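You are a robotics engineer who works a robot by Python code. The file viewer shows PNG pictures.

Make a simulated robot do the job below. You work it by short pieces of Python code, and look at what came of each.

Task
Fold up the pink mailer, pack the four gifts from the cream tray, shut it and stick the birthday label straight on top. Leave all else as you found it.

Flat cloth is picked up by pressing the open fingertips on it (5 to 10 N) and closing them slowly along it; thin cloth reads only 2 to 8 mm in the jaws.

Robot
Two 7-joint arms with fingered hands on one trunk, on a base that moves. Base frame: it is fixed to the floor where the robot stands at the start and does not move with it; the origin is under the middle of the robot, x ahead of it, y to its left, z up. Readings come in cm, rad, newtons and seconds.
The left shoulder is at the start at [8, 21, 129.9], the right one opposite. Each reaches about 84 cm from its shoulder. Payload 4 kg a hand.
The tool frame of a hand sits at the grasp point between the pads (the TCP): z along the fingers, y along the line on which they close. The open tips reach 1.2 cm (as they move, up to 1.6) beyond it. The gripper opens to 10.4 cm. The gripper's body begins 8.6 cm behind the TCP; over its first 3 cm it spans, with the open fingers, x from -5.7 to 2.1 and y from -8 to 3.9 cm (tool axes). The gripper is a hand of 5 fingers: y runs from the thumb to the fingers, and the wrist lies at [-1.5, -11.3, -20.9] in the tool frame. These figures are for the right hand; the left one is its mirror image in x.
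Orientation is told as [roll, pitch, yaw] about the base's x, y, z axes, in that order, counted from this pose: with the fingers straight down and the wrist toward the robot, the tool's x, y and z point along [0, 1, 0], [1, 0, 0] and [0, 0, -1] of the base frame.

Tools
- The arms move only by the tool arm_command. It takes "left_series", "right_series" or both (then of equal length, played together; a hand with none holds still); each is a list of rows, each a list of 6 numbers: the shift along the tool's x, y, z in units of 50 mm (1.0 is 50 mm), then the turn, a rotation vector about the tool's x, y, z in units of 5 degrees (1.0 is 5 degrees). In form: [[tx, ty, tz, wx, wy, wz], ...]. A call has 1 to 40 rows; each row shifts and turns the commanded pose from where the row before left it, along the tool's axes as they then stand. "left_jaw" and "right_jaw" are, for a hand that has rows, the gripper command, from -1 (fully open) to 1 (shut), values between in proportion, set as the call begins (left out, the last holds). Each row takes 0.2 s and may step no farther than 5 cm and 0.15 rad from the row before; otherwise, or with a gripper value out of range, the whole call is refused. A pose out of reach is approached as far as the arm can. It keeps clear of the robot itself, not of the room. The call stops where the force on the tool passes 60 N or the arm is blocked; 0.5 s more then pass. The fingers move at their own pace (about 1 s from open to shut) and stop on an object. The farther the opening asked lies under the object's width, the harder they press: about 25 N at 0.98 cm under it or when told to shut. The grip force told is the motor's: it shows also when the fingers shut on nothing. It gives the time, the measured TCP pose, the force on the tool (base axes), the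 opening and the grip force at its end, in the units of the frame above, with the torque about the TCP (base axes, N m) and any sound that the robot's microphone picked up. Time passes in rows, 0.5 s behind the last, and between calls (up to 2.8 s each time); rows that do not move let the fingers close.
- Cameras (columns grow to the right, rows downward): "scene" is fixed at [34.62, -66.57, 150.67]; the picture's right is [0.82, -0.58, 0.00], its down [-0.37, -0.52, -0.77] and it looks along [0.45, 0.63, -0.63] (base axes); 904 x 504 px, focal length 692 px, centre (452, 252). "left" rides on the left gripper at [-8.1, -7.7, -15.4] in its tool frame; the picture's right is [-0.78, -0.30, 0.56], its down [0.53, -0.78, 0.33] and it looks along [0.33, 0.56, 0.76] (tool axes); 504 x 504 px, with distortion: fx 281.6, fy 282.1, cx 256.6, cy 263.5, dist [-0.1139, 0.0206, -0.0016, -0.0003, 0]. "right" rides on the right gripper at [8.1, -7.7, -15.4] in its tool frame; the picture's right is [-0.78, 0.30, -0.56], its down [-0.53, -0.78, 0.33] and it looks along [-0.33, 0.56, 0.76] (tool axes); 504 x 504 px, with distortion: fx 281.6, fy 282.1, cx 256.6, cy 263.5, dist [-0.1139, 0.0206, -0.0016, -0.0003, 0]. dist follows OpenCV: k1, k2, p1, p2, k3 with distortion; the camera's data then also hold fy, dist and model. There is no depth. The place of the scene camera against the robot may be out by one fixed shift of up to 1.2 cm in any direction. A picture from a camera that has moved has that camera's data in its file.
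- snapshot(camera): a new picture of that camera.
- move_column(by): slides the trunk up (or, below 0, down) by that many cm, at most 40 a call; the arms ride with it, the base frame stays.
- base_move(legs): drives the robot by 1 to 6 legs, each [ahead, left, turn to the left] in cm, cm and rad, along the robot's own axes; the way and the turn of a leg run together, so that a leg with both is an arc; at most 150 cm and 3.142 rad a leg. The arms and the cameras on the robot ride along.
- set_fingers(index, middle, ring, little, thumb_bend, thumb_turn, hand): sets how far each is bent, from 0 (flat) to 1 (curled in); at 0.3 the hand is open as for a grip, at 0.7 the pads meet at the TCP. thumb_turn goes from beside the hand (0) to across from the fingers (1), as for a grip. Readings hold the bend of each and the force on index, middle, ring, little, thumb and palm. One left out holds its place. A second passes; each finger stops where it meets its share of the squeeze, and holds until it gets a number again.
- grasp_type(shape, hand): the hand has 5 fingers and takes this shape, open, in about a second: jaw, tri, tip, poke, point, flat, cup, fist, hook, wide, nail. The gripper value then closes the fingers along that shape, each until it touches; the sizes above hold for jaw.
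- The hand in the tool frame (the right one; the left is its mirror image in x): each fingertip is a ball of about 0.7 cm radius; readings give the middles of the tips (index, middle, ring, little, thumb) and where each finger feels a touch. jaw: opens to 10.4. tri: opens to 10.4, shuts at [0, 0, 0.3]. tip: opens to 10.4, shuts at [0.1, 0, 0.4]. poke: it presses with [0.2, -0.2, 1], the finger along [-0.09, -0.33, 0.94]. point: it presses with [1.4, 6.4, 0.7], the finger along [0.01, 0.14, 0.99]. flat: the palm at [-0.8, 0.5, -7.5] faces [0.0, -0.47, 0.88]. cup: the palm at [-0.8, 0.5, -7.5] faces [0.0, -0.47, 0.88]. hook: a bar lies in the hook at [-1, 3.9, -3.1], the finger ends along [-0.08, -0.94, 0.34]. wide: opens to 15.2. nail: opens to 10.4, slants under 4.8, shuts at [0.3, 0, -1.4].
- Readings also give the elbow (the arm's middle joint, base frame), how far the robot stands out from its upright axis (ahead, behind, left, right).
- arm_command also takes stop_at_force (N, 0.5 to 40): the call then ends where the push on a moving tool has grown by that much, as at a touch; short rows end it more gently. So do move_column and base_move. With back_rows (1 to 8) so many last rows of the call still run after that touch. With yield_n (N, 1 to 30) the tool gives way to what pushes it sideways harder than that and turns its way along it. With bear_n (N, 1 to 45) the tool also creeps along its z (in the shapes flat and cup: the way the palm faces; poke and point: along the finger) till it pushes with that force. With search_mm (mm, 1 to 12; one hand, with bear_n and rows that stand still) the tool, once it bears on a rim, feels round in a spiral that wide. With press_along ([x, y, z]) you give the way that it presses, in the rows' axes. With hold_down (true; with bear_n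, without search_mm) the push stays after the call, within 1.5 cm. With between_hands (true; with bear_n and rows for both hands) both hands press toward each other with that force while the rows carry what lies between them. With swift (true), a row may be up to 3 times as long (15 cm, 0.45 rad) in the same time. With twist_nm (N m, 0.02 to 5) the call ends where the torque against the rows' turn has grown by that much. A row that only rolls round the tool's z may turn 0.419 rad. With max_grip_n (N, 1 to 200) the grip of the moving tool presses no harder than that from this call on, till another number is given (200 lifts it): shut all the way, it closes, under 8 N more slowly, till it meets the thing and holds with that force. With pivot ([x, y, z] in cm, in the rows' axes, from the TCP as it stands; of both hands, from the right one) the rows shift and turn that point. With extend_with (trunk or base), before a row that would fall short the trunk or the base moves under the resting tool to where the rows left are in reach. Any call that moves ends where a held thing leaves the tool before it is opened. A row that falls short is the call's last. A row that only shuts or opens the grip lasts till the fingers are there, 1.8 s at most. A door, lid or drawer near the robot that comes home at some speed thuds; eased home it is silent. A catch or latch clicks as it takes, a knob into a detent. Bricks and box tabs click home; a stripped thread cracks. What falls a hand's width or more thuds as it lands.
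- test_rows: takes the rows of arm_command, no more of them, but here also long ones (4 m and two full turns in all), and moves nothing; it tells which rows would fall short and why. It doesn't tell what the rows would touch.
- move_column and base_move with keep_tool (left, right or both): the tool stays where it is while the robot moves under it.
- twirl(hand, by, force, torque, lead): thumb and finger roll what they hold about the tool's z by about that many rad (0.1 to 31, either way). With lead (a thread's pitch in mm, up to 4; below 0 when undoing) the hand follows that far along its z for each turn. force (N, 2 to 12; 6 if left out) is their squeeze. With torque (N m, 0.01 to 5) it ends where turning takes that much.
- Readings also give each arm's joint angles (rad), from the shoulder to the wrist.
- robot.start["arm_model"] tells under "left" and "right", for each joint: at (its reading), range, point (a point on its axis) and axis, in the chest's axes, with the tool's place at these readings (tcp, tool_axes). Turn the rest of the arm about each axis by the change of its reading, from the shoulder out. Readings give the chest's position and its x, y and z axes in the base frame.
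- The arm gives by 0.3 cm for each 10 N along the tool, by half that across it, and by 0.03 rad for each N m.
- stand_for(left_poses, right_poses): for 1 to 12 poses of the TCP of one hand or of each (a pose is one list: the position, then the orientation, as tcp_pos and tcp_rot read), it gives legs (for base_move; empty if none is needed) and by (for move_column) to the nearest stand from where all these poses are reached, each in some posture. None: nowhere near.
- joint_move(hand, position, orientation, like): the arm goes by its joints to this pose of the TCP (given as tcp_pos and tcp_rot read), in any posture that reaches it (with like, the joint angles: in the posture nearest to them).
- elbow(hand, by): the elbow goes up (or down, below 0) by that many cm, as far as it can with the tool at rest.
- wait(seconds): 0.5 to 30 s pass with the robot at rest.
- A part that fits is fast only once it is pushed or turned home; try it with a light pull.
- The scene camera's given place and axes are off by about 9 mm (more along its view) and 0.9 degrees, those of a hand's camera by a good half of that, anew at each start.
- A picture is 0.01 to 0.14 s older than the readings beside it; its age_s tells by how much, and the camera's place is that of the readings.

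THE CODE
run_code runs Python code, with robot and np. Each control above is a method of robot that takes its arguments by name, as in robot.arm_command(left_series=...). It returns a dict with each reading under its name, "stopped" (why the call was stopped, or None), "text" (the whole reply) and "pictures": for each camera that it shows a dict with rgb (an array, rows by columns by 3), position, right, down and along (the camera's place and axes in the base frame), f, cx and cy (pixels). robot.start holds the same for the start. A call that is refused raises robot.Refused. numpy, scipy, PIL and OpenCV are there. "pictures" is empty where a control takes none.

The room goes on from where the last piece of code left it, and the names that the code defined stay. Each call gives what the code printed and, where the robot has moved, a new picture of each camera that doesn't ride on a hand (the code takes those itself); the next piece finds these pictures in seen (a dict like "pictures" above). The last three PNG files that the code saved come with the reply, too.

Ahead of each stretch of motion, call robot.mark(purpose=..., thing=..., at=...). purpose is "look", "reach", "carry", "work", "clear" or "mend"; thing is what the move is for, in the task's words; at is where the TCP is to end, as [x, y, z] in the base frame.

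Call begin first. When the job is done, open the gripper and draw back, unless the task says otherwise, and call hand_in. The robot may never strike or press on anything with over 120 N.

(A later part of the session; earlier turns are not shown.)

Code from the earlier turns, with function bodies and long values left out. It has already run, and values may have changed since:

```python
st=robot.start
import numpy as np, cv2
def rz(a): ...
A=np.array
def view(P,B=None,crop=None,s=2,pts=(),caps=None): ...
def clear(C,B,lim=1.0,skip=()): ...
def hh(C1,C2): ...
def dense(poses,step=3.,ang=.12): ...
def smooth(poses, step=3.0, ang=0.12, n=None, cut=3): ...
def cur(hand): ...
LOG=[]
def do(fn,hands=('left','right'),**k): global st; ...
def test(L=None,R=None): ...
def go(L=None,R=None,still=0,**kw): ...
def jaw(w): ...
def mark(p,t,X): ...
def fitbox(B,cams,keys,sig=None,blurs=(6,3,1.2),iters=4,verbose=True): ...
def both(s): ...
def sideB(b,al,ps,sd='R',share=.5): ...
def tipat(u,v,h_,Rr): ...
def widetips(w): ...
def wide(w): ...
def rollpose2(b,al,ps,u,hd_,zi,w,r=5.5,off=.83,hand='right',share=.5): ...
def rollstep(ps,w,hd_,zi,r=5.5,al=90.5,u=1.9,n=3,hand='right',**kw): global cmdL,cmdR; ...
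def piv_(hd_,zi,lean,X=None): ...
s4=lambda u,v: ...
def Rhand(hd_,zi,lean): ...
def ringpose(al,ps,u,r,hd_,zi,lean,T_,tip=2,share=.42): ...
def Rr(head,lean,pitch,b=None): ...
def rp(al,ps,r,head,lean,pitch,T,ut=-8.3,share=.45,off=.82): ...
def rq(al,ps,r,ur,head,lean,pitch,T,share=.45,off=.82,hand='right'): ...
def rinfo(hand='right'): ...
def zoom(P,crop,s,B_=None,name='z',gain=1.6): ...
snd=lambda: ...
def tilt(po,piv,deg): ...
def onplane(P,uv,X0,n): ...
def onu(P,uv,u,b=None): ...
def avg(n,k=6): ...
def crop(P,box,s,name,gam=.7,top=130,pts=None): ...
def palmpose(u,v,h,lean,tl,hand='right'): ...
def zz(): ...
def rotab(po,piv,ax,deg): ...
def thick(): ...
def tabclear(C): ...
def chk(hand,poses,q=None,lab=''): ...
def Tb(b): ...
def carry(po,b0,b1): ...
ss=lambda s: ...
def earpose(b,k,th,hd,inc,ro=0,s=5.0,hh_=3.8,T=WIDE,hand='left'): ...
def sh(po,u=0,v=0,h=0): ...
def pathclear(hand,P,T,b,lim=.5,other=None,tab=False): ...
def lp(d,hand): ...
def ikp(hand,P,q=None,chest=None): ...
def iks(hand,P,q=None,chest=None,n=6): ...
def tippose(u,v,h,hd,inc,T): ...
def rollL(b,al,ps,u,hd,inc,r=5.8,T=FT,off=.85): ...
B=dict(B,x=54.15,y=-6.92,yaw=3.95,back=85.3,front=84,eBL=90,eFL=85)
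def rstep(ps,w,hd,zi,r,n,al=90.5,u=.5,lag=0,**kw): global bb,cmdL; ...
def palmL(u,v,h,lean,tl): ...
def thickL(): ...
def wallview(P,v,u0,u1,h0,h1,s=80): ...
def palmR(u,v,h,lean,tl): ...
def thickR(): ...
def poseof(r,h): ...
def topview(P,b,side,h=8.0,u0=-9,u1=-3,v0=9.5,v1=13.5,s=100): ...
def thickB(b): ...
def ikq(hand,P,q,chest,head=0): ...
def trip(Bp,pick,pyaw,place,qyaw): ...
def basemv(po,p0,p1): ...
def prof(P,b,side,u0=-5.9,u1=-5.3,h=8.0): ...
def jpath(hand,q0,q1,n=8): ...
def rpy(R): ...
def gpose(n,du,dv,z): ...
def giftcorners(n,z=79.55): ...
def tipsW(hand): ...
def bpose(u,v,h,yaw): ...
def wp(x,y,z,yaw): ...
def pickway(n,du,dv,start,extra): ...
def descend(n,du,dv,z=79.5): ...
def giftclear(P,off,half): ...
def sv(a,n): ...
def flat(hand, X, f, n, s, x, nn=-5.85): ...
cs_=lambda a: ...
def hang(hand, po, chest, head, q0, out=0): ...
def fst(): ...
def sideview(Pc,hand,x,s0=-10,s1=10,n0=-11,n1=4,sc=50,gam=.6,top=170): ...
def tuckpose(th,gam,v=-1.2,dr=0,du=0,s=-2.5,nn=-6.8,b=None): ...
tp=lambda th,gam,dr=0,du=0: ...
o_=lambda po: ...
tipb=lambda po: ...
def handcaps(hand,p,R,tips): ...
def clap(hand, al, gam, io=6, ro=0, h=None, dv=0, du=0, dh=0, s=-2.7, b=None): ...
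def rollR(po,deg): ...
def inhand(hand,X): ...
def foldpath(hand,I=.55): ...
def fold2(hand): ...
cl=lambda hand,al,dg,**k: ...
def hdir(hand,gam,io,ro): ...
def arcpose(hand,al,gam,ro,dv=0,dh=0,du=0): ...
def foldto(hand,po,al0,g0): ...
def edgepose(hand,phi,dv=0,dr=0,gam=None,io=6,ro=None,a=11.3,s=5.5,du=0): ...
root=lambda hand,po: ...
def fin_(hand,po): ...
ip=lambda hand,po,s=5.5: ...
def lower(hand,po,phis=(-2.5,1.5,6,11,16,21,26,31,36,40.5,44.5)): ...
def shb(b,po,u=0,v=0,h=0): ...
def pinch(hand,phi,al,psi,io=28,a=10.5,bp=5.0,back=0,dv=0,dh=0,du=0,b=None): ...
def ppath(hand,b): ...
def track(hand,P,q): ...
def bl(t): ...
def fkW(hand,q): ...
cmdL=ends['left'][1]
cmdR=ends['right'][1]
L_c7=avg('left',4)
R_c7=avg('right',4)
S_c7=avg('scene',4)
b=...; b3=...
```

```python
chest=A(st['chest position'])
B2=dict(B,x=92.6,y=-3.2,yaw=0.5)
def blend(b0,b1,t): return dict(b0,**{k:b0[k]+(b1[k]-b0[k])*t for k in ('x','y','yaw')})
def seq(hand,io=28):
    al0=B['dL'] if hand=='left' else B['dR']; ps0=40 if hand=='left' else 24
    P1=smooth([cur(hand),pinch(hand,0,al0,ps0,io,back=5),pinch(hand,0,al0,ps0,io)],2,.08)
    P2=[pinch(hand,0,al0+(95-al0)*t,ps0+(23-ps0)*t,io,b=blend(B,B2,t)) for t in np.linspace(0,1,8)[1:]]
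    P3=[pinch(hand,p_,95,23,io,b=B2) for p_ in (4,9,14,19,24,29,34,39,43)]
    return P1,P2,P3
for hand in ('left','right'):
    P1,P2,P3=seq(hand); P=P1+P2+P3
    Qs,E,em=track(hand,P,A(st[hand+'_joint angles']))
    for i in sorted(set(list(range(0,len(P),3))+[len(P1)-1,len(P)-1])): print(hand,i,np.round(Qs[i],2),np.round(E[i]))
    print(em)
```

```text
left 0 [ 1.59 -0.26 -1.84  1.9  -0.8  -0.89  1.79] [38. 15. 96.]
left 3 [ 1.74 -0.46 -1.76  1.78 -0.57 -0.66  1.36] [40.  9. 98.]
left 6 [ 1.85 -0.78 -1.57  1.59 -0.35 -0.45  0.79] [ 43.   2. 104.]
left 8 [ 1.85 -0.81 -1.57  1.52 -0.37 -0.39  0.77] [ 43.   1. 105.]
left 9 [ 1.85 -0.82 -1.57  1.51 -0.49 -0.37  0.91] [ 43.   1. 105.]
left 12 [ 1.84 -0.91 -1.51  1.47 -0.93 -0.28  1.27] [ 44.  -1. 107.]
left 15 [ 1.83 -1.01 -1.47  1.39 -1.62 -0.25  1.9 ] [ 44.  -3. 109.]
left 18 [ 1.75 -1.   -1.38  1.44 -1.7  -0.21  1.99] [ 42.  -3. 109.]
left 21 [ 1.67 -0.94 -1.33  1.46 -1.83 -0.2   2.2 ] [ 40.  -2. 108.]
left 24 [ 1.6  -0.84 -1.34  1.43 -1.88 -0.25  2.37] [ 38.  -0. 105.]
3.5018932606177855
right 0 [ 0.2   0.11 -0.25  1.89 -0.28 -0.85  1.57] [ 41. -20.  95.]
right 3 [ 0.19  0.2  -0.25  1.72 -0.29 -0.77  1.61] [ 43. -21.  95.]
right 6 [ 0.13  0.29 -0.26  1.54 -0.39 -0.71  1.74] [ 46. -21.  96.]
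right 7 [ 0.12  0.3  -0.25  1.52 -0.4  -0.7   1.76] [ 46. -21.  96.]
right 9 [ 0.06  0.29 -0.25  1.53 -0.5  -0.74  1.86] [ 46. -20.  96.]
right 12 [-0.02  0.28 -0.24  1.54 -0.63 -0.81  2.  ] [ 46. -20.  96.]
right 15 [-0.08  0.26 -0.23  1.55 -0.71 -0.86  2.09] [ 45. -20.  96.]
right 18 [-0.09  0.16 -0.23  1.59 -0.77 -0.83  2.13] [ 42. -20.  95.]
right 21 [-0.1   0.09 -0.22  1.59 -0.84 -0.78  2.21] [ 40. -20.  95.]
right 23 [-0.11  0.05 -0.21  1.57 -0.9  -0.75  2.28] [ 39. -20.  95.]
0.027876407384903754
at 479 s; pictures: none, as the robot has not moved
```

```python
qL=A(st['left_joint angles']); c0=cur('left')
print(np.round(fkW('left',qL)[0]-c0[0],2))
P1,P2,P3=seq('left')
res_=[]
for dy in (4,7,10,13):
  for dx in (-4,0,4):
    for yw in (-20,0,20):
        via=(c0[0]+[dx,dy,0],rz(yw)@c0[1])
        Pa=smooth([c0,via,pinch('left',0,42,40,back=5),P1[-1]],2,.08)
        P=Pa+P2+P3
        Qs,E,em=track('left',P,qL)
        res_.append((dy,dx,yw,len(Pa),round(em,1),np.round(Qs[len(Pa)-1][:3],2),np.round(E[len(Pa)-1]),np.round(Qs[-1],2),np.round(E[-1])))
for x in res_: print(*x)
```

```text
[-0.09 -0.03  0.24]
4 -4 -20 15 0.0 [ 0.43  0.46 -1.03] [50. 29. 98.] [ 0.01  0.24 -0.74  1.43 -0.95 -1.1   2.58] [45. 24. 96.]
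4 -4 0 13 3.5 [ 1.85 -0.81 -1.57] [ 43.   1. 105.] [ 1.6  -0.84 -1.34  1.43 -1.88 -0.25  2.37] [ 38.  -0. 105.]
4 -4 20 16 3.5 [ 1.85 -0.81 -1.57] [ 43.   1. 105.] [ 1.6  -0.84 -1.34  1.43 -1.88 -0.25  2.37] [ 38.  -0. 105.]
4 0 -20 14 3.5 [ 1.85 -0.81 -1.57] [ 43.   1. 105.] [ 1.6  -0.84 -1.34  1.43 -1.88 -0.25  2.37] [ 38.  -0. 105.]
4 0 0 11 3.5 [ 1.85 -0.81 -1.57] [ 43.   1. 105.] [ 1.6  -0.84 -1.34  1.43 -1.88 -0.25  2.37] [ 38.  -0. 105.]
4 0 20 16 3.5 [ 1.85 -0.81 -1.57] [ 43.   1. 105.] [ 1.6  -0.84 -1.34  1.43 -1.88 -0.25  2.37] [ 38.  -0. 105.]
4 4 -20 13 5.5 [ 1.85 -0.81 -1.57] [ 43.   1. 105.] [ 1.6  -0.84 -1.34  1.43 -1.88 -0.25  2.37] [ 38.  -0. 105.]
4 4 0 11 3.5 [ 1.85 -0.81 -1.57] [ 43.   1. 105.] [ 1.6  -0.84 -1.34  1.43 -1.88 -0.25  2.37] [ 38.  -0. 105.]
4 4 20 16 3.5 [ 1.85 -0.81 -1.57] [ 43.   1. 105.] [ 1.6  -0.84 -1.34  1.43 -1.88 -0.25  2.37] [ 38.  -0. 105.]
7 -4 -20 16 0.0 [ 0.43  0.46 -1.04] [50. 29. 98.] [ 0.02  0.24 -0.75  1.43 -0.95 -1.1   2.58] [45. 24. 96.]
7 -4 0 15 3.5 [ 1.85 -0.81 -1.57] [ 43.   1. 105.] [ 1.6  -0.84 -1.34  1.43 -1.88 -0.25  2.37] [ 38.  -0. 105.]
7 -4 20 16 3.5 [ 1.85 -0.81 -1.57] [ 43.   1. 105.] [ 1.6  -0.84 -1.34  1.43 -1.88 -0.25  2.37] [ 38.  -0. 105.]
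7 0 -20 15 3.5 [ 1.85 -0.81 -1.57] [ 43.   1. 105.] [ 1.6  -0.84 -1.34  1.43 -1.88 -0.25  2.37] [ 38.  -0. 105.]
7 0 0 14 3.5 [ 1.85 -0.81 -1.57] [ 43.   1. 105.] [ 1.6  -0.84 -1.34  1.43 -1.88 -0.25  2.37] [ 38.  -0. 105.]
7 0 20 16 3.5 [ 1.85 -0.81 -1.57] [ 43.   1. 105.] [ 1.6  -0.84 -1.34  1.43 -1.88 -0.25  2.37] [ 38.  -0. 105.]
7 4 -20 14 9.6 [ 1.85 -0.81 -1.57] [ 43.   1. 105.] [ 1.6  -0.84 -1.34  1.43 -1.88 -0.25  2.37] [ 38.  -0. 105.]
7 4 0 14 3.5 [ 1.85 -0.81 -1.57] [ 43.   1. 105.] [ 1.6  -0.84 -1.34  1.43 -1.88 -0.25  2.37] [ 38.  -0. 105.]
7 4 20 16 3.5 [ 1.85 -0.81 -1.57] [ 43.   1. 105.] [ 1.6  -0.84 -1.34  1.43 -1.88 -0.25  2.37] [ 38.  -0. 105.]
10 -4 -20 18 0.0 [ 0.44  0.47 -1.05] [50. 29. 98.] [ 0.02  0.24 -0.76  1.43 -0.95 -1.1   2.58] [45. 24. 96.]
10 -4 0 18 0.0 [ 0.46  0.48 -1.09] [50. 30. 98.] [ 0.04  0.25 -0.79  1.43 -0.94 -1.11  2.58] [45. 24. 96.]
10 -4 20 18 3.5 [ 1.85 -0.81 -1.57] [ 43.   1. 105.] [ 1.6  -0.84 -1.34  1.43 -1.88 -0.25  2.37] [ 38.  -0. 105.]
10 0 -20 17 4.9 [ 1.85 -0.81 -1.57] [ 43.   1. 105.] [ 1.6  -0.84 -1.34  1.43 -1.88 -0.25  2.37] [ 38.  -0. 105.]
10 0 0 16 3.5 [ 1.85 -0.81 -1.57] [ 43.   1. 105.] [ 1.6  -0.84 -1.34  1.43 -1.88 -0.25  2.37] [ 38.  -0. 105.]
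10 0 20 17 3.5 [ 1.85 -0.81 -1.57] [ 43.   1. 105.] [ 1.6  -0.84 -1.34  1.43 -1.88 -0.25  2.37] [ 38.  -0. 105.]
10 4 -20 16 13.0 [ 1.85 -0.81 -1.57] [ 43.   1. 105.] [ 1.6  -0.84 -1.34  1.43 -1.88 -0.25  2.37] [ 38.  -0. 105.]
10 4 0 16 4.2 [ 1.85 -0.81 -1.57] [ 43.   1. 105.] [ 1.6  -0.84 -1.34  1.43 -1.88 -0.25  2.37] [ 38.  -0. 105.]
10 4 20 17 3.5 [ 1.85 -0.81 -1.57] [ 43.   1. 105.] [ 1.6  -0.84 -1.34  1.43 -1.88 -0.25  2.37] [ 38.  -0. 105.]
13 -4 -20 21 0.0 [ 0.45  0.47 -1.06] [50. 29. 98.] [ 0.03  0.24 -0.77  1.43 -0.95 -1.1   2.58] [45. 24. 96.]
13 -4 0 21 0.0 [ 0.46  0.48 -1.08] [50. 30. 98.] [ 0.04  0.25 -0.78  1.43 -0.94 -1.11  2.58] [45. 24. 96.]
13 -4 20 21 3.5 [ 1.85 -0.81 -1.57] [ 43.   1. 105.] [ 1.6  -0.84 -1.34  1.43 -1.88 -0.25  2.37] [ 38.  -0. 105.]
13 0 -20 19 3.4 [ 0.42  0.45 -1.02] [50. 29. 98.] [ 0.    0.24 -0.73  1.43 -0.95 -1.1   2.57] [45. 24. 96.]
13 0 0 19 3.5 [ 1.85 -0.81 -1.57] [ 43.   1. 105.] [ 1.6  -0.84 -1.34  1.43 -1.88 -0.25  2.37] [ 38.  -0. 105.]
13 0 20 19 3.5 [ 1.85 -0.81 -1.57] [ 43.   1. 105.] [ 1.6  -0.84 -1.34  1.43 -1.88 -0.25  2.37] [ 38.  -0. 105.]
13 4 -20 19 15.3 [ 1.85 -0.81 -1.57] [ 43.   1. 105.] [ 1.6  -0.84 -1.34  1.43 -1.88 -0.25  2.37] [ 38.  -0. 105.]
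13 4 0 19 7.0 [ 1.85 -0.81 -1.57] [ 43.   1. 105.] [ 1.6  -0.84 -1.34  1.43 -1.88 -0.25  2.37] [ 38.  -0. 105.]
13 4 20 19 3.5 [ 1.85 -0.81 -1.57] [ 43.   1. 105.] [ 1.6  -0.84 -1.34  1.43 -1.88 -0.25  2.37] [ 38.  -0. 105.]
at 479 s; pictures: none, as the robot has not moved
```

```python
for dx,dy,yw in ((-4,4,-20),(-5,6,-20),(-6,5,-15),(-5,4,-25),(-7,3,-15)):
    via=(c0[0]+[dx,dy,0],rz(yw)@c0[1])
    Pa=dense([c0,via],2,.08)
    Qs,E,em=track('left',Pa,qL); q1=Qs[-1]
    Pb=smooth([via,pinch('left',0,42,40,back=6),P1[-1]],2,.08)
    Q2,E2,em2=track('left',Pb,q1)
    print(dx,dy,yw,np.round(q1,2),np.round(E[-1]),round(em,2),'|',np.round(Q2[:,0],1),np.round(Q2[:,1],2),round(em2,2))
```

```text
-4 4 -20 [ 1.6   0.58 -1.95  2.09 -0.11 -0.8   1.96] [ 37.  39. 100.] 0.01 | [1.6 1.6 1.5 1.3 1.  0.8 0.7 0.6 0.5 0.5 0.4] [0.58 0.5  0.34 0.15 0.22 0.3  0.35 0.39 0.43 0.45 0.46] 0.02
-5 6 -20 [ 1.64  0.73 -2.    2.11 -0.1  -0.75  2.1 ] [ 36.  43. 103.] 0.02 | [1.6 1.6 1.5 1.5 1.3 1.1 0.9 0.7 0.6 0.5 0.5 0.4] [0.73 0.67 0.54 0.4  0.27 0.26 0.32 0.37 0.4  0.43 0.46 0.47] 0.03
-6 5 -15 [ 1.61  0.69 -2.08  2.16 -0.3  -0.9   2.24] [ 37.  42. 103.] 0.03 | [1.6 1.6 1.5 1.5 1.4 1.2 1.  0.8 0.7 0.6 0.5 0.5 0.5] [0.69 0.64 0.54 0.43 0.31 0.25 0.3  0.35 0.39 0.42 0.45 0.47 0.48] 0.02
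-5 4 -25 [ 1.62  0.71 -1.97  2.1  -0.   -0.7   1.97] [ 37.  43. 103.] 0.01 | [1.6 1.6 1.5 1.4 1.3 1.  0.8 0.7 0.6 0.5 0.5 0.4] [0.71 0.65 0.51 0.36 0.23 0.26 0.32 0.36 0.4  0.43 0.45 0.46] 0.02
-7 3 -15 [ 1.58  0.67 -2.14  2.18 -0.38 -0.98  2.29] [ 37.  42. 102.] 0.03 | [1.6 1.6 1.5 1.4 1.3 1.2 1.  0.8 0.7 0.6 0.5 0.5 0.5] [0.67 0.62 0.53 0.43 0.32 0.25 0.29 0.35 0.39 0.42 0.45 0.47 0.48] 0.02
at 479 s; pictures: none, as the robot has not moved
```

```python
via=(c0[0]+[-3.5,2.5,0],rz(-15)@c0[1])
Pa=dense([c0,via],1.2,.06)
Qs,E,em=track('left',Pa,qL); print(len(Pa),np.round(Qs[-1],2),np.round(E[-1]),em)
mark('mend','left elbow',via[0])
r=go(L=Pa,left_jaw=jaw(5.5),max_grip_n=9); cmdL=Pa[-1]
print(st['left_fingertips'])
```

```text
6 [ 1.57  0.41 -1.95  2.08 -0.28 -0.91  1.96] [38. 35. 98.] 0.010064478610277735
t 480.4 stopped: None
  left p [83.05, 16.54, 100.65] rpy [-61.9   0.3  50.5] F [-0.4, 0.1, 0.0] w 5.64 ff [0.1, 0.0, 0.0, 0.0, 0.0, 0.0] elb [37.92, 37.22, 99.64] q [ 1.65  0.5  -2.02  2.12 -0.29 -0.91  2.06]
  > left joints allow a turn about the tool's z of: [0.698, -1.92]
  err left [ 0.16 -0.11 -0.13] 0.4
[[-0.06, 3.52, 0.37], [0.89, -0.43, -4.66], [2.54, -0.77, -5.5], [3.58, -0.77, -6.26], [-0.01, -3.49, 0.31]]
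at 481 s; pictures: scene
```

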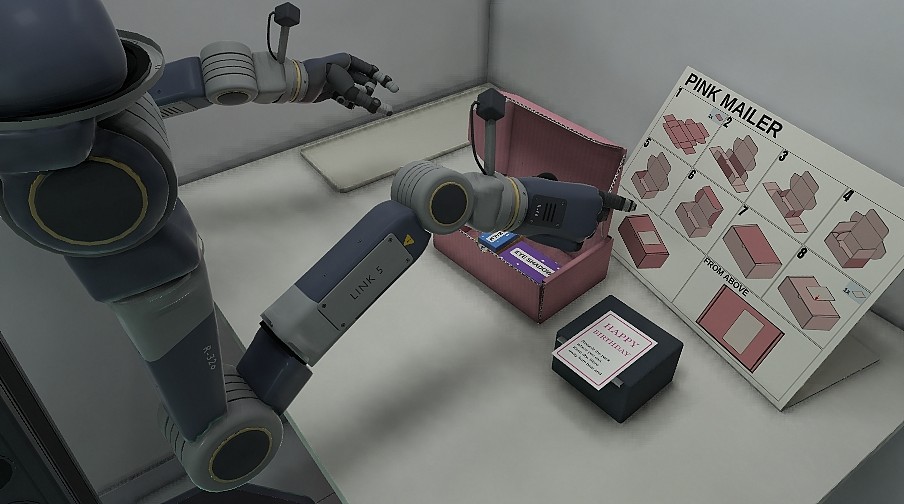

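```python
def tiptips(w):
    y=w/2+.7
    return A([[.05,y,.38],[-.85,-.43,-4.7],[-2.5,-.8,-5.5],[-3.6,-.8,-6.2],[.03,-y,.3]])
cmdL=cur('left'); cmdR=cur('right')
for c in handcaps('right',np.zeros(3),np.eye(3),tiptips(.3))[:15]: print(c[0],np.round(c[1],1),np.round(c[2],1),c[3])
for io in (22,28):
  for hand in ('left','right'):
    al0=B['dL'] if hand=='left' else B['dR']; ps0=42 if hand=='left' else 24
    print(hand,io,'open',[clear(handcaps(hand,*pinch(hand,0,al0,ps0,io,back=k),tiptips(4.5)),B,1.0) for k in (3,0)])
    for p_ in (0,25,35,43,47):
        b=dict(B2,lid=p_+3.5,dL=95,dR=95)
        print('   ',p_,clear(handcaps(hand,*pinch(hand,p_,95,23,io,b=B2),tiptips(.3)),b,1.2))
  print(hh(handcaps('left',*pinch('left',20,95,23,io,b=B2),tiptips(.3)),handcaps('right',*pinch('right',20,95,23,io,b=B2),tiptips(.3))))
```

```text
idx1 [ 1.   1.5 -7. ] [ 0.6  3.6 -3.3] 0.95
idx2 [ 0.6  3.6 -3.3] [ 0.2  2.5 -0.8] 0.85
idx3 [ 0.2  2.5 -0.8] [0.  0.8 0.4] 0.72
mid1 [-1.   2.  -6.8] [-0.9  3.4 -2.8] 0.95
mid2 [-0.9  3.4 -2.8] [-0.9  1.7 -3.1] 0.85
mid3 [-0.9  1.7 -3.1] [-0.8 -0.4 -4.7] 0.72
ring1 [-2.9  1.5 -7. ] [-2.7  2.5 -3.1] 0.95
ring2 [-2.7  2.5 -3.1] [-2.6  1.  -3.7] 0.85
ring3 [-2.6  1.  -3.7] [-2.5 -0.8 -5.5] 0.72
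lit1 [-4.7  0.4 -7.4] [-4.2  2.2 -4.5] 0.95
lit2 [-4.2  2.2 -4.5] [-3.8  0.9 -4.9] 0.85
lit3 [-3.8  0.9 -4.9] [-3.6 -0.8 -6.2] 0.72
thumb1 [ 0.3 -2.3 -9.3] [ 0.2 -3.1 -4.6] 1.35
thumb2 [ 0.2 -3.1 -4.6] [ 0.1 -2.1 -1.3] 1.0
thumb3 [ 0.1 -2.1 -1.3] [ 0.  -0.8  0.3] 0.78
left 22 open [[], []]
    0 [('dL', 'thumb3', -0.17)]
    25 [('dL', 'thumb3', -0.16)]
    35 [('dL', 'thumb3', -0.16)]
    43 [('dL', 'thumb3', -0.16)]
    47 [('tuck', 'thumb1', 0.75), ('dL', 'thumb3', -0.15)]
right 22 open [[], []]
    0 [('dR', 'thumb3', -0.17)]
    25 [('dR', 'thumb3', -0.16)]
    35 [('dR', 'thumb3', -0.16)]
    43 [('dR', 'thumb3', -0.16)]
    47 [('tuck', 'thumb1', 0.75), ('dR', 'thumb3', -0.15)]
(6.6, 'wrist', 'wrist')
left 28 open [[], []]
    0 [('dL', 'thumb3', -0.17)]
    25 [('dL', 'thumb3', -0.16)]
    35 [('dL', 'thumb3', -0.16)]
    43 [('tuck', 'thumb1', 0.55), ('dL', 'thumb3', -0.16)]
    47 [('tuck', 'thumb1', 0.07), ('dL', 'thumb3', -0.15)]
right 28 open [[], []]
    0 [('dR', 'thumb3', -0.17)]
    25 [('dR', 'thumb3', -0.16)]
    35 [('dR', 'thumb3', -0.16)]
    43 [('tuck', 'thumb1', 0.55), ('dR', 'thumb3', -0.16)]
    47 [('tuck', 'thumb1', 0.07), ('dR', 'thumb3', -0.15)]
(6.0, 'wrist', 'wrist')
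at 481 s; pictures: none, as the robot has not moved
```

```python
IO=24
PS={'left':43,'right':24}; AL={'left':B['dL'],'right':B['dR']}
kl=[cmdL,pinch('left',0,AL['left'],PS['left'],IO,back=8),pinch('left',0,AL['left'],PS['left'],IO,back=3)]
kr=[cmdR,pinch('right',0,AL['right'],PS['right'],IO,back=7),pinch('right',0,AL['right'],PS['right'],IO,back=3)]
PL=smooth(kl,1.8,.08); PR=smooth(kr,1.8,.08,n=len(PL)-1); print(len(PL),len(PR))
print(pathclear('left',PL,tiptips(5.5),B,1.5),pathclear('right',PR[:5],tiptips(9.2),B,1.5),pathclear('right',PR,tiptips(4.5),B,1.5))
Qs,E,em=track('left',PL,A(st['left_joint angles'])); print(np.round(Qs[:,:2],2).tolist(),em)
mark('reach','pink mailer dust flaps',PR[-1][0])
r=go(L=PL,R=PR,left_jaw=jaw(4.2),right_jaw=jaw(4.2),max_grip_n=9); cmdL=PL[-1]; cmdR=PR[-1]
L_c8=avg('left',3); R_c8=avg('right',3); S_c8=avg('scene',3)
for cams in ([L_c8,R_c8,S_c8],[L_c8],[R_c8],[S_c8]):
    b2=fitbox(dict(B),cams,['x','y','yaw','lid','tuck','dL','dR'],blurs=(3,1.2),verbose=False)
    print({k:round(float(b2[k]),2) for k in ['x','y','yaw','lid','tuck','dL','dR']})
    if len(cams)==3: b3=b2
sv(view(L_c8,b3,None,2),'l.png'); sv(view(R_c8,b3,None,2),'r.png')
```

```text
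10 10
{} {} {}
[[1.6, 0.37], [1.59, 0.31], [1.57, 0.19], [1.56, -0.01], [1.65, -0.25], [1.73, -0.36], [1.78, -0.44], [1.82, -0.5], [1.85, -0.54], [1.85, -0.64]] 0.19948343139873245
t 483.6 stopped: None
  left p [92.91, 11.82, 97.9] rpy [-66.   -0.3  53.2] F [-0.3, -0.1, 0.0] w 4.24 ff [0.1, 0.0, 0.0, 0.0, 0.1, 0.0] elb [46.04, 31.17, 97.21] q [ 0.88  0.38 -1.34  1.7  -0.49 -0.82  2.21]
  right p [94.34, -18.46, 97.94] rpy [ 65.9  -0.1 -60.1] F [0.6, -0.4, -0.4] w 4.23 ff [0.1, 0.0, 0.0, 0.0, 0.1, 0.1] elb [43.01, -21.58, 95.25] q [ 0.12  0.24 -0.26  1.6  -0.37 -0.64  1.75]
  > left joints allow a turn about the tool's z of: [0.698, -3.84]
  > right joints allow a turn about the tool's z of: [3.665, -5.934]
  err left [-0.17  0.04  0.22] 0.3
  err right [-0.14 -0.24  0.26] 0.2
{'x': 92.53, 'y': -4.66, 'yaw': 5.38, 'lid': 6.02, 'tuck': 57.45, 'dL': 33.8, 'dR': 54.67}
{'x': 91.96, 'y': -3.97, 'yaw': 4.06, 'lid': 4.01, 'tuck': 59.0, 'dL': 44.72, 'dR': 38.36}
{'x': 91.59, 'y': -5.02, 'yaw': 6.29, 'lid': 4.66, 'tuck': 57.21, 'dL': 42.0, 'dR': 54.72}
{'x': 92.66, 'y': -4.64, 'yaw': 5.93, 'lid': 1.84, 'tuck': 61.21, 'dL': 46.04, 'dR': 66.0}
at 484 s; pictures: scene, l.png, r.png
```

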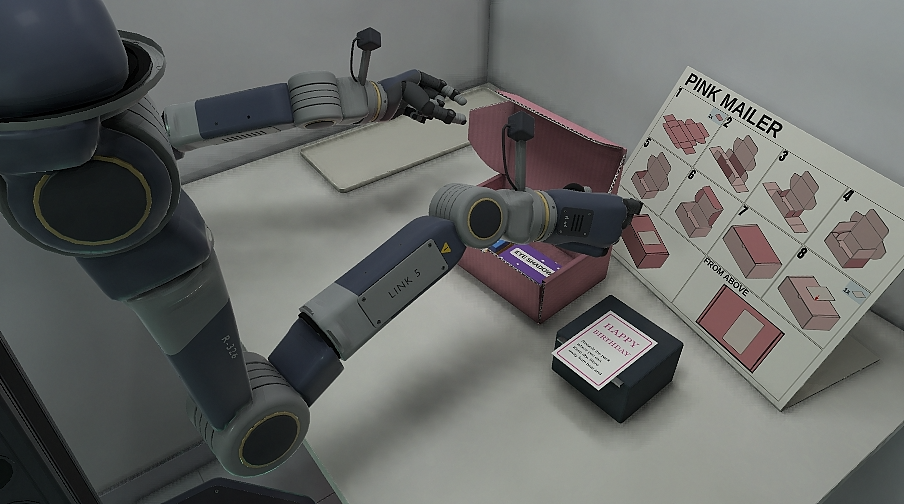

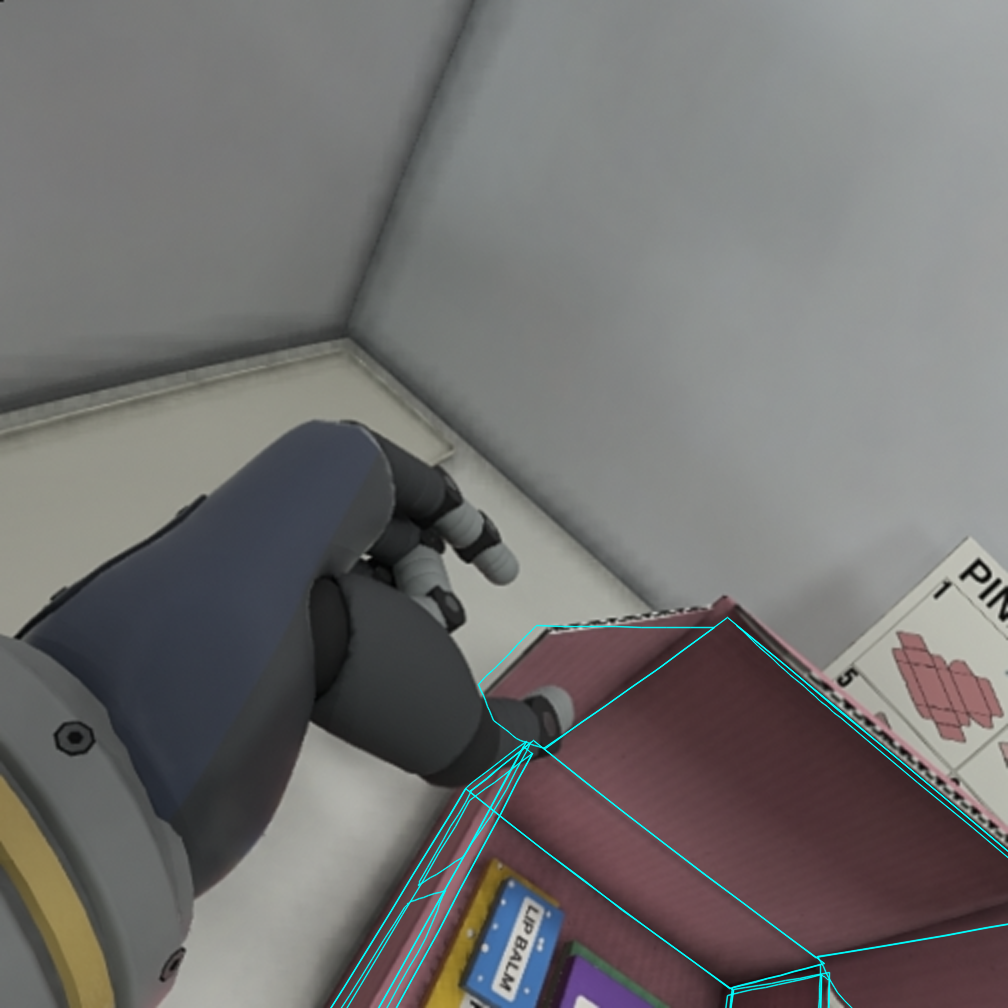

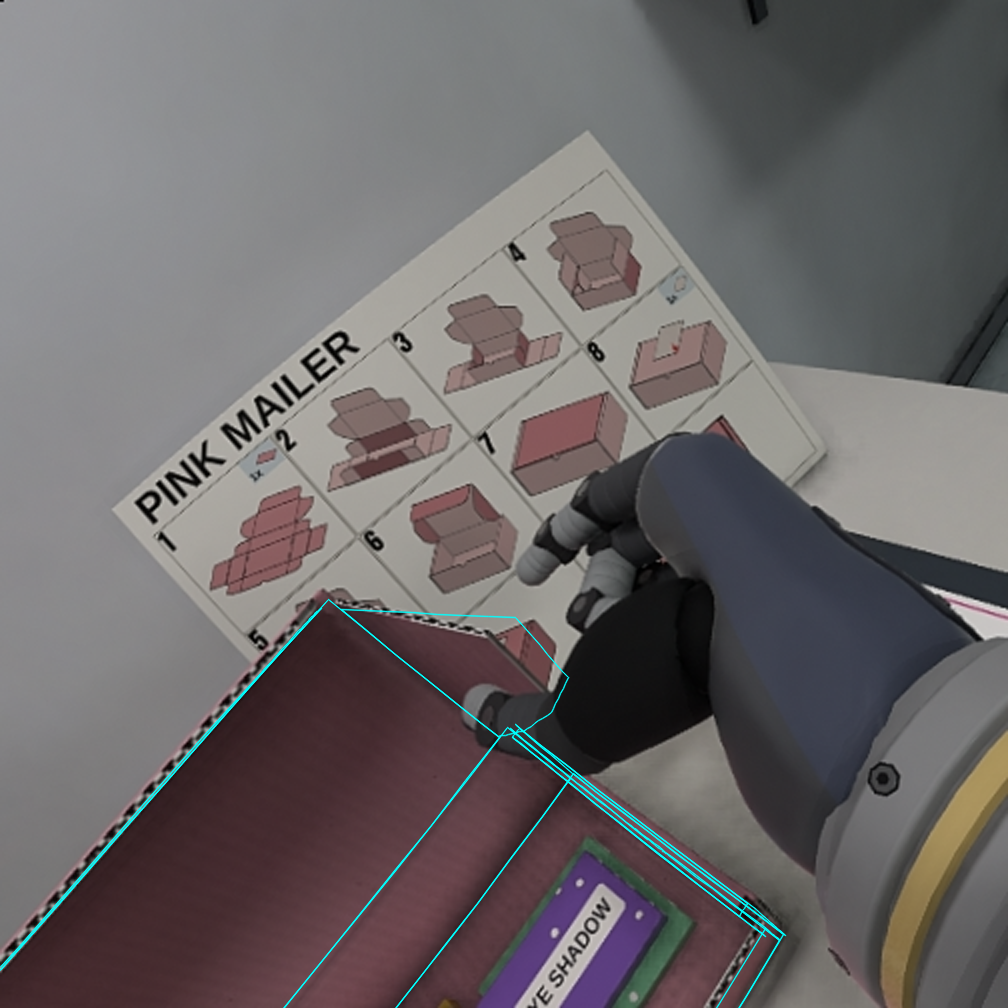

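```python
b=dict(B,lid=2.2,tuck=61,dL=46,dR=67)
sv(view(L_c8,b,(210,260,400,400),5),'l.png'); sv(view(R_c8,b,(130,260,320,400),5),'r.png'); sv(view(S_c8,b,(430,70,660,330),4),'s.png')
```

```text
at 484 s; pictures: l.png, r.png, s.png
```

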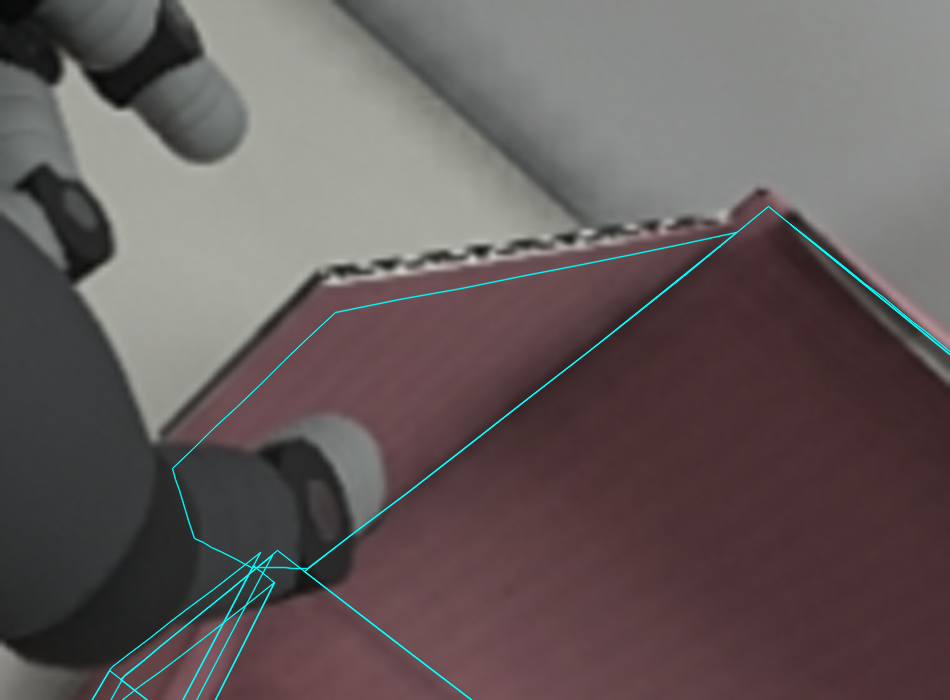

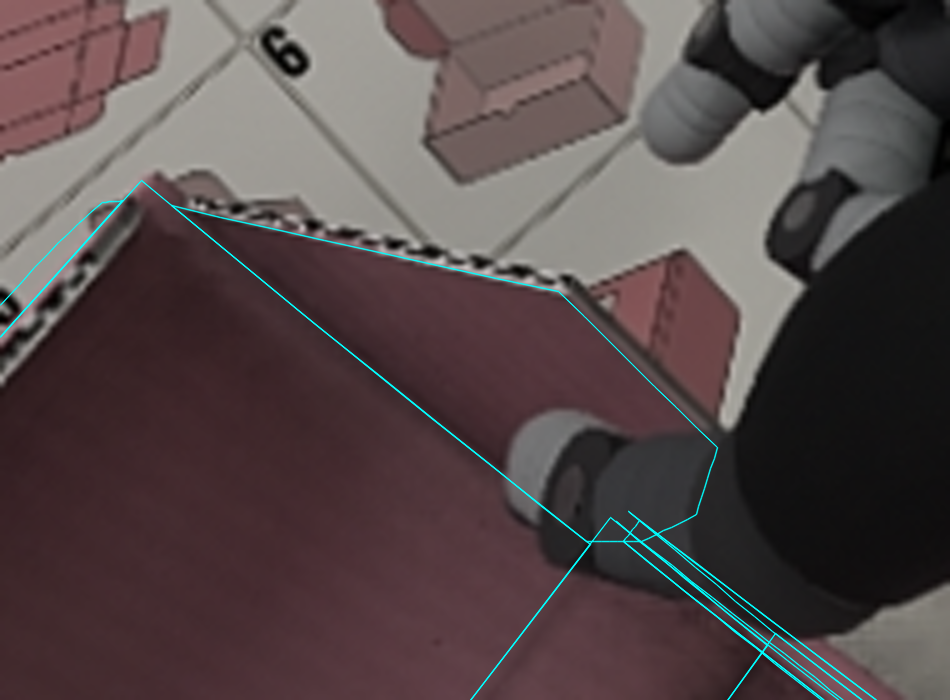

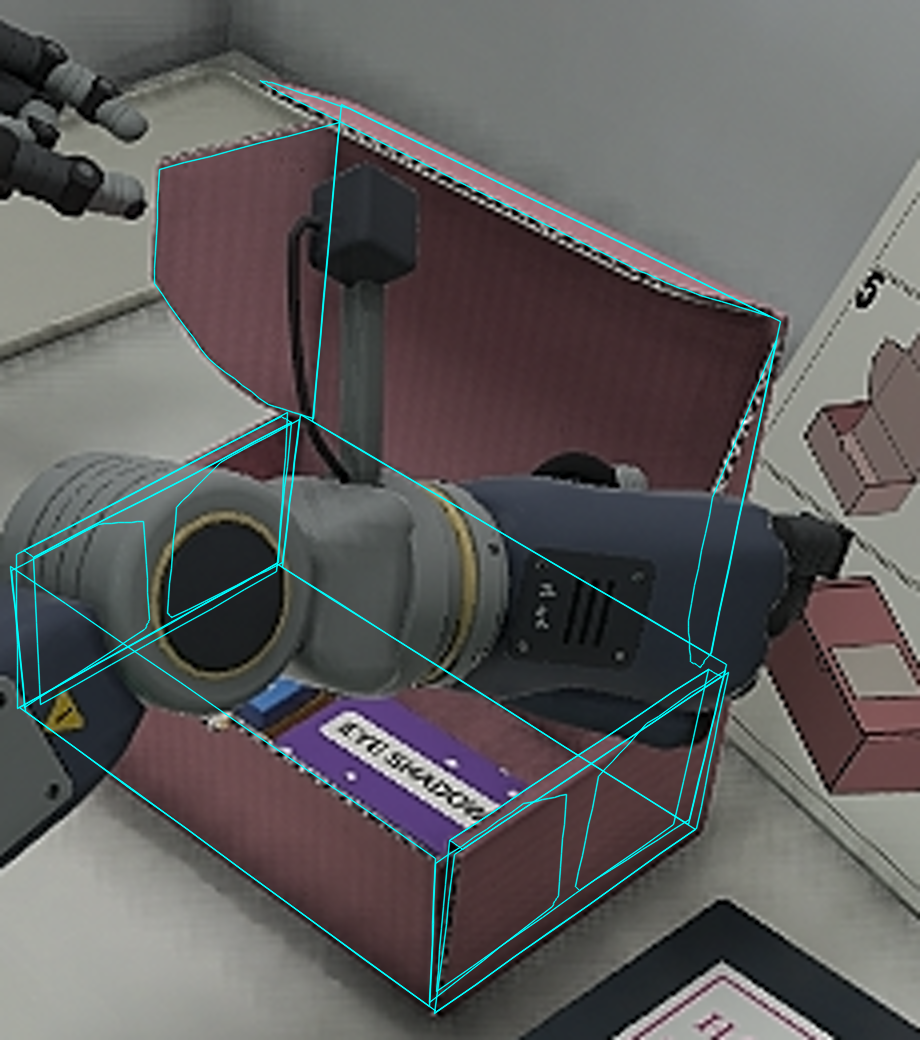

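```python
B.update(lid=2.2,tuck=61,dL=43.5,dR=66); AL={'left':43.5,'right':66}; PH0=-1.3
cmdL=cur('left'); cmdR=cur('right')
PL=[cmdL]+[pinch('left',PH0,AL['left'],PS['left'],IO,back=k) for k in (2.0,1.0,.3,0)]
PR=[cmdR]+[pinch('right',PH0,AL['right'],PS['right'],IO,back=k) for k in (2.0,1.0,.3,0)]
mark('reach','pink mailer dust flaps',PR[-1][0])
r=go(L=PL,R=PR,left_jaw=jaw(2.6),right_jaw=jaw(2.6),max_grip_n=10); cmdL=PL[-1]; cmdR=PR[-1]
r=go(L=[cmdL,cmdL],R=[cmdR,cmdR],left_jaw=1,right_jaw=1,max_grip_n=10)
for h_ in ('left','right'): print(st[h_+'_fingertips'],st[h_+'_finger forces'],st.get(h_+'_touch'),st[h_+'_gripper_width'])
L_c8=avg('left',3); R_c8=avg('right',3); S_c8=avg('scene',3)
sv(view(L_c8,B,(190,240,400,400),5),'l.png'); sv(view(R_c8,B,(130,240,340,400),5),'r.png'); sv(view(S_c8,B,(430,70,660,330),4),'s.png')
```

```text
t 484.9 stopped: None
  left p [95.54, 10.18, 96.45] rpy [-66.   -0.3  53.2] F [0.9, -0.4, -0.6] w 2.41 ff [0.1, 0.0, 0.0, 0.1, 0.0, 0.0] elb [49.58, 31.59, 97.94] q [ 0.7   0.47 -1.26  1.56 -0.52 -0.82  2.35]
  right p [97.26, -16.75, 96.42] rpy [ 65.9  -0.1 -60.1] F [0.4, 1.2, 1.1] w 2.62 ff [0.1, 0.0, 0.1, 0.0, 0.1, 0.1] elb [45.47, -21.48, 95.84] q [ 0.06  0.32 -0.26  1.46 -0.47 -0.61  1.88]
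  > left joints allow a turn about the tool's z of: [0.873, -3.665]
  > right joints allow a turn about the tool's z of: [3.491, -5.76]
  err left [ 0.11  0.12 -0.09] 0.3
  err right [ 0.17  0.07 -0.14] 0.2
t 487.5 stopped: None
  left p [95.6, 10.07, 96.41] rpy [-65.9  -0.2  53.2] F [-0.6, 0.3, -0.6] w 0.01 ff [9.7, 0.0, 0.0, 0.1, 9.7, 0.0] elb [49.58, 31.59, 97.94] q [ 0.7   0.47 -1.26  1.56 -0.52 -0.82  2.35]
  right p [97.26, -16.78, 96.4] rpy [ 65.9   0.  -60.1] F [1.4, -0.5, -0.1] w 0.0 ff [9.4, 0.0, 0.0, 0.0, 8.8, 0.1] elb [45.47, -21.48, 95.84] q [ 0.06  0.32 -0.26  1.46 -0.47 -0.61  1.88]
  > left_mean force: [-0.48, 0.31, 0.1]
  > left_touch: [[-0.23, 0.17, 0.33], -, -, -, [-0.07, -0.05, 0.28]]
  > right_mean force: [0.12, -0.52, 0.05]
  > right_touch: [[0.33, -0.04, 0.47], -, -, -, [0.09, -0.34, 0.29]]
  > left joints allow a turn about the tool's z of: [0.873, -3.665]
  > right joints allow a turn about the tool's z of: [3.491, -5.76]
  err left [ 0.17  0.01 -0.13] 0.3
  err right [ 0.17  0.04 -0.16] 0.2
[[-0.32, 0.62, 0.37], [0.93, -0.37, -5.79], [2.45, -0.57, -6.41], [3.75, -0.65, -7.01], [-0.11, -0.68, 0.22]] [9.7, 0.0, 0.0, 0.1, 9.7, 0.0] [[-0.23, 0.17, 0.33], None, None, None, [-0.07, -0.05, 0.28]] 0.01
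[[0.34, 0.56, 0.42], [-0.9, -0.31, -5.72], [-2.46, -0.6, -6.5], [-3.65, -0.67, -6.97], [0.12, -0.78, 0.2]] [9.4, 0.0, 0.0, 0.0, 8.8, 0.1] [[0.33, -0.04, 0.47], None, None, None, [0.09, -0.34, 0.29]] 0.0
at 488 s; pictures: scene, l.png, r.png, s.png
```

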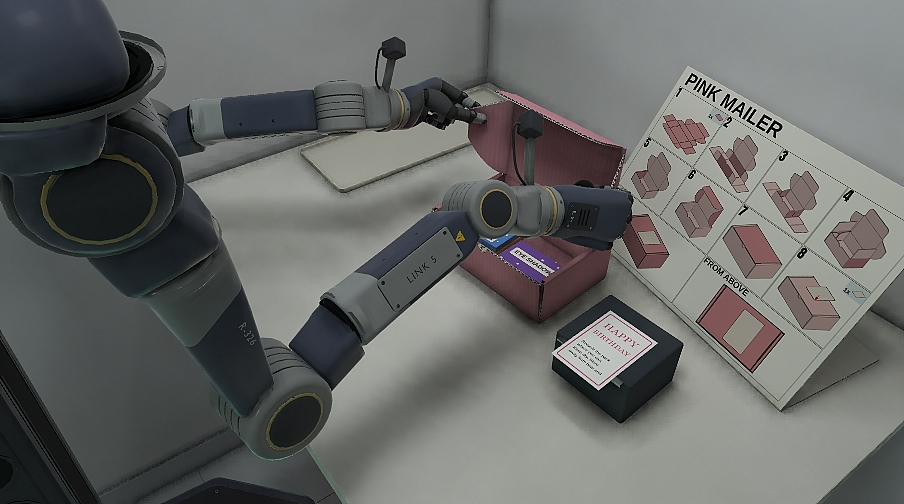

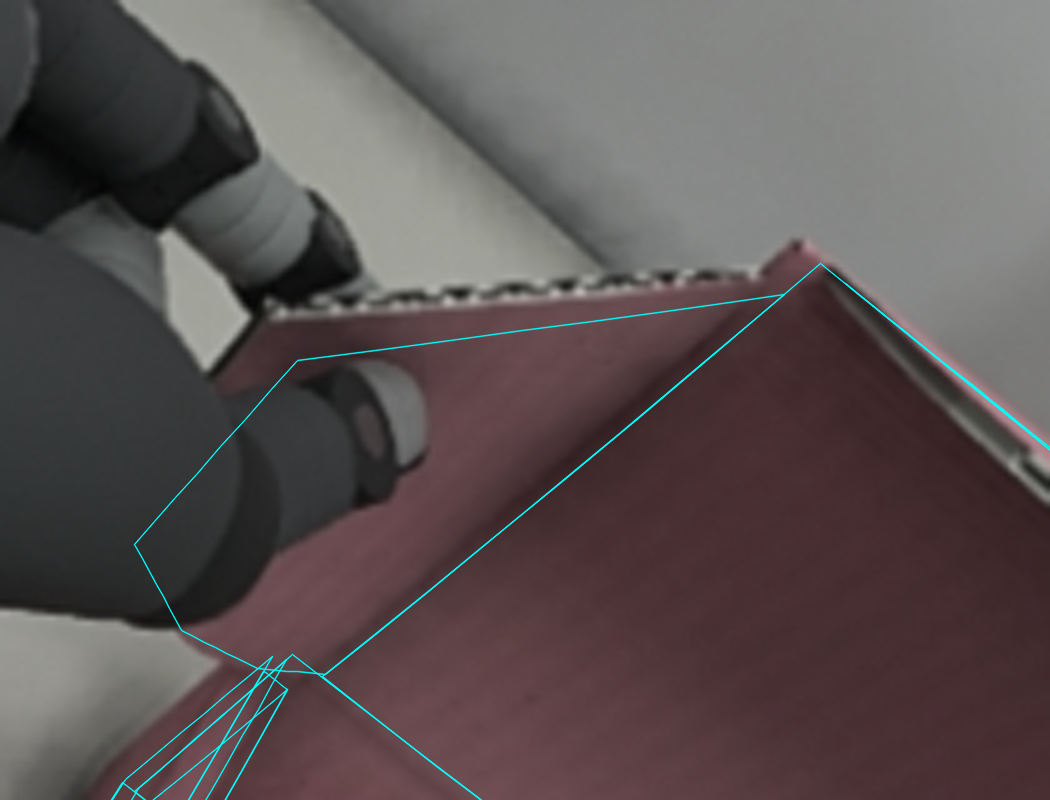

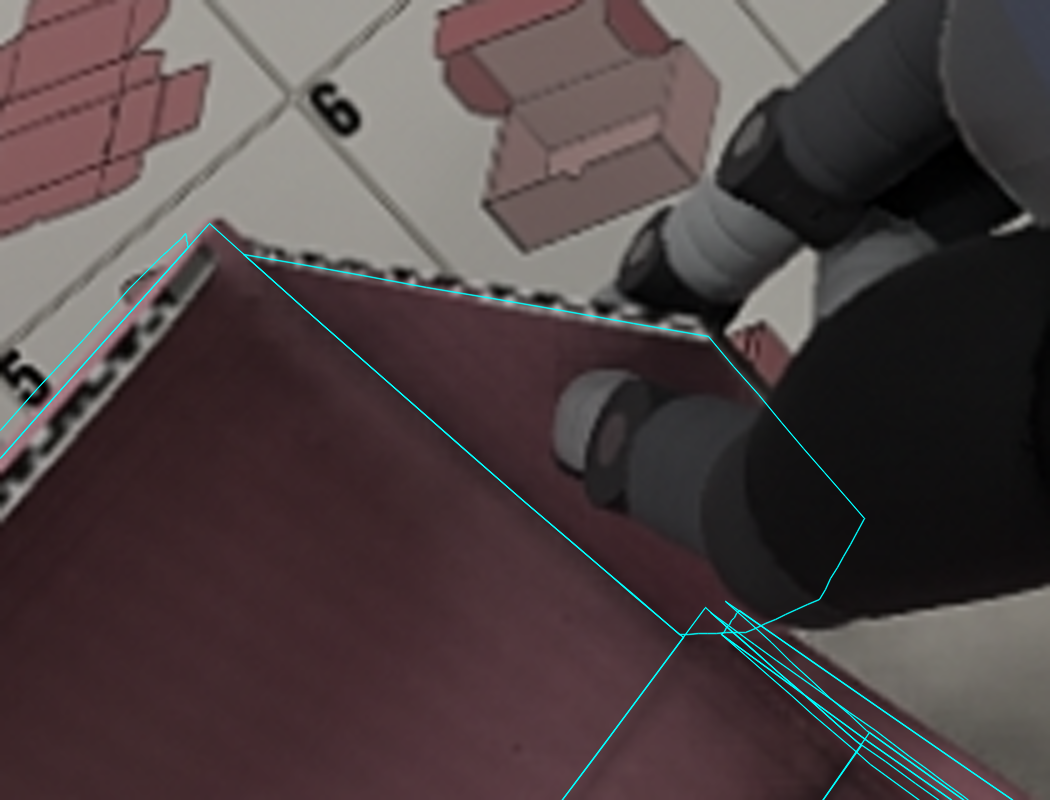

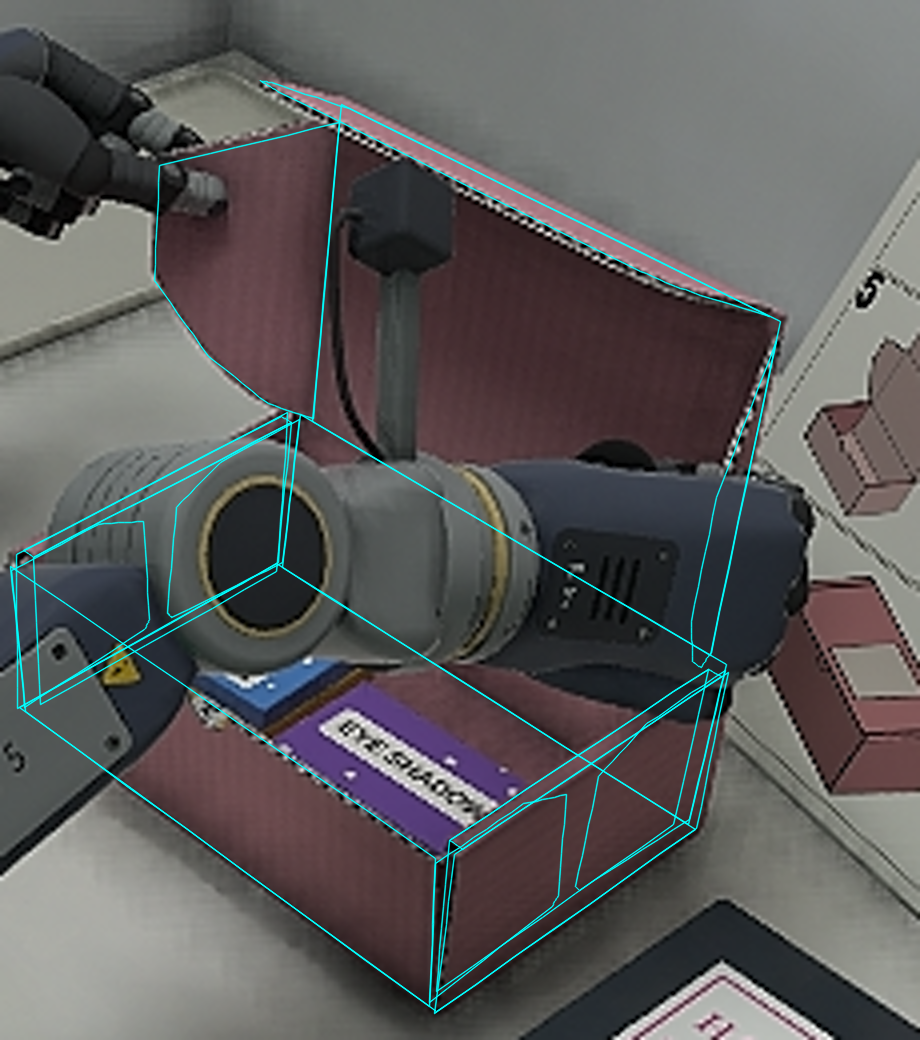

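```python
PE={'left':20,'right':27}
def seq2(hand,b2,dv=-.35,al1=95):
    P2=[pinch(hand,PH0,AL[hand]+(al1-AL[hand])*t,PS[hand]+(PE[hand]-PS[hand])*t,IO,b=blend(B,b2,t),dv=dv*t) for t in np.linspace(0,1,10)[1:]]
    P3=[pinch(hand,p_,al1,PE[hand],IO,b=b2,dv=dv,dh=d) for p_,d in ((1,-.15),(5,-.3),(10,-.35),(15,-.35),(20,-.35),(25,-.35),(30,-.3),(35,-.3),(40,-.3),(44,-.3))]
    return P2,P3
for b2 in (dict(B),dict(B,yaw=1.0,y=-4.5)):
  for hand in ('left','right'):
    P2,P3=seq2(hand,b2); Qs,E,em=track(hand,P2+P3,A(st[hand+'_joint angles']))
    print(hand,b2['yaw'],round(em,2),np.round(Qs[len(P2)-1],2),np.round(E[len(P2)-1]),np.round(Qs[-1],2),np.round(E[-1]))
  a2,a3=seq2('left',b2); c2,c3=seq2('right',b2)
  print(test(L=[cmdL]+a2+a3,R=[cmdR]+c2+c3), hh(handcaps('left',*a3[-1],tiptips(.3)),handcaps('right',*c3[-1],tiptips(.3))))
```

```text
left 6.1 0.03 [-0.19  0.52 -0.66  1.27 -0.88 -1.33  2.67] [53. 21. 98.] [-0.35  0.3  -0.52  1.27 -1.09 -1.29  2.82] [46. 21. 96.]
right 6.1 0.02 [ 0.1   0.26 -0.27  1.52 -0.43 -0.61  1.83] [ 45. -21.  96.] [ 0.11  0.02 -0.24  1.54 -0.61 -0.4   1.97] [ 38. -20.  95.]
TEST: every row is in reach
left fingertips at the last pose, as now bent (base frame): [[88.8, 5.1, 89.8], [82.6, 5.7, 91.2], [81.4, 5.7, 90.0], [80.4, 5.9, 89.1], [88.3, 4.0, 89.7]]
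right fingertips at the last pose, as now bent (base frame): [[91.2, -14.8, 89.6], [85.6, -17.5, 91.1], [84.3, -18.0, 89.9], [83.5, -18.5, 89.0], [90.3, -13.8, 89.5]]
None (6.2, 'wrist', 'wrist')
left 1.0 0.03 [-0.08  0.51 -0.74  1.3  -0.83 -1.23  2.62] [53. 23. 98.] [-0.19  0.27 -0.62  1.32 -1.07 -1.16  2.76] [46. 22. 96.]
right 1.0 0.03 [ 0.01  0.24 -0.23  1.54 -0.61 -0.68  2.  ] [ 45. -20.  96.] [-0.02 -0.   -0.2   1.56 -0.88 -0.52  2.26] [ 37. -20.  95.]
TEST: every row is in reach
left fingertips at the last pose, as now bent (base frame): [[89.7, 5.5, 89.8], [83.6, 6.7, 91.2], [82.4, 6.8, 90.0], [81.4, 7.1, 89.1], [89.1, 4.5, 89.7]]
right fingertips at the last pose, as now bent (base frame): [[90.2, -14.5, 89.6], [84.4, -16.7, 91.0], [83.1, -17.0, 89.9], [82.3, -17.5, 89.0], [89.5, -13.4, 89.5]]
None (6.2, 'wrist', 'wrist')
at 488 s; pictures: scene
```

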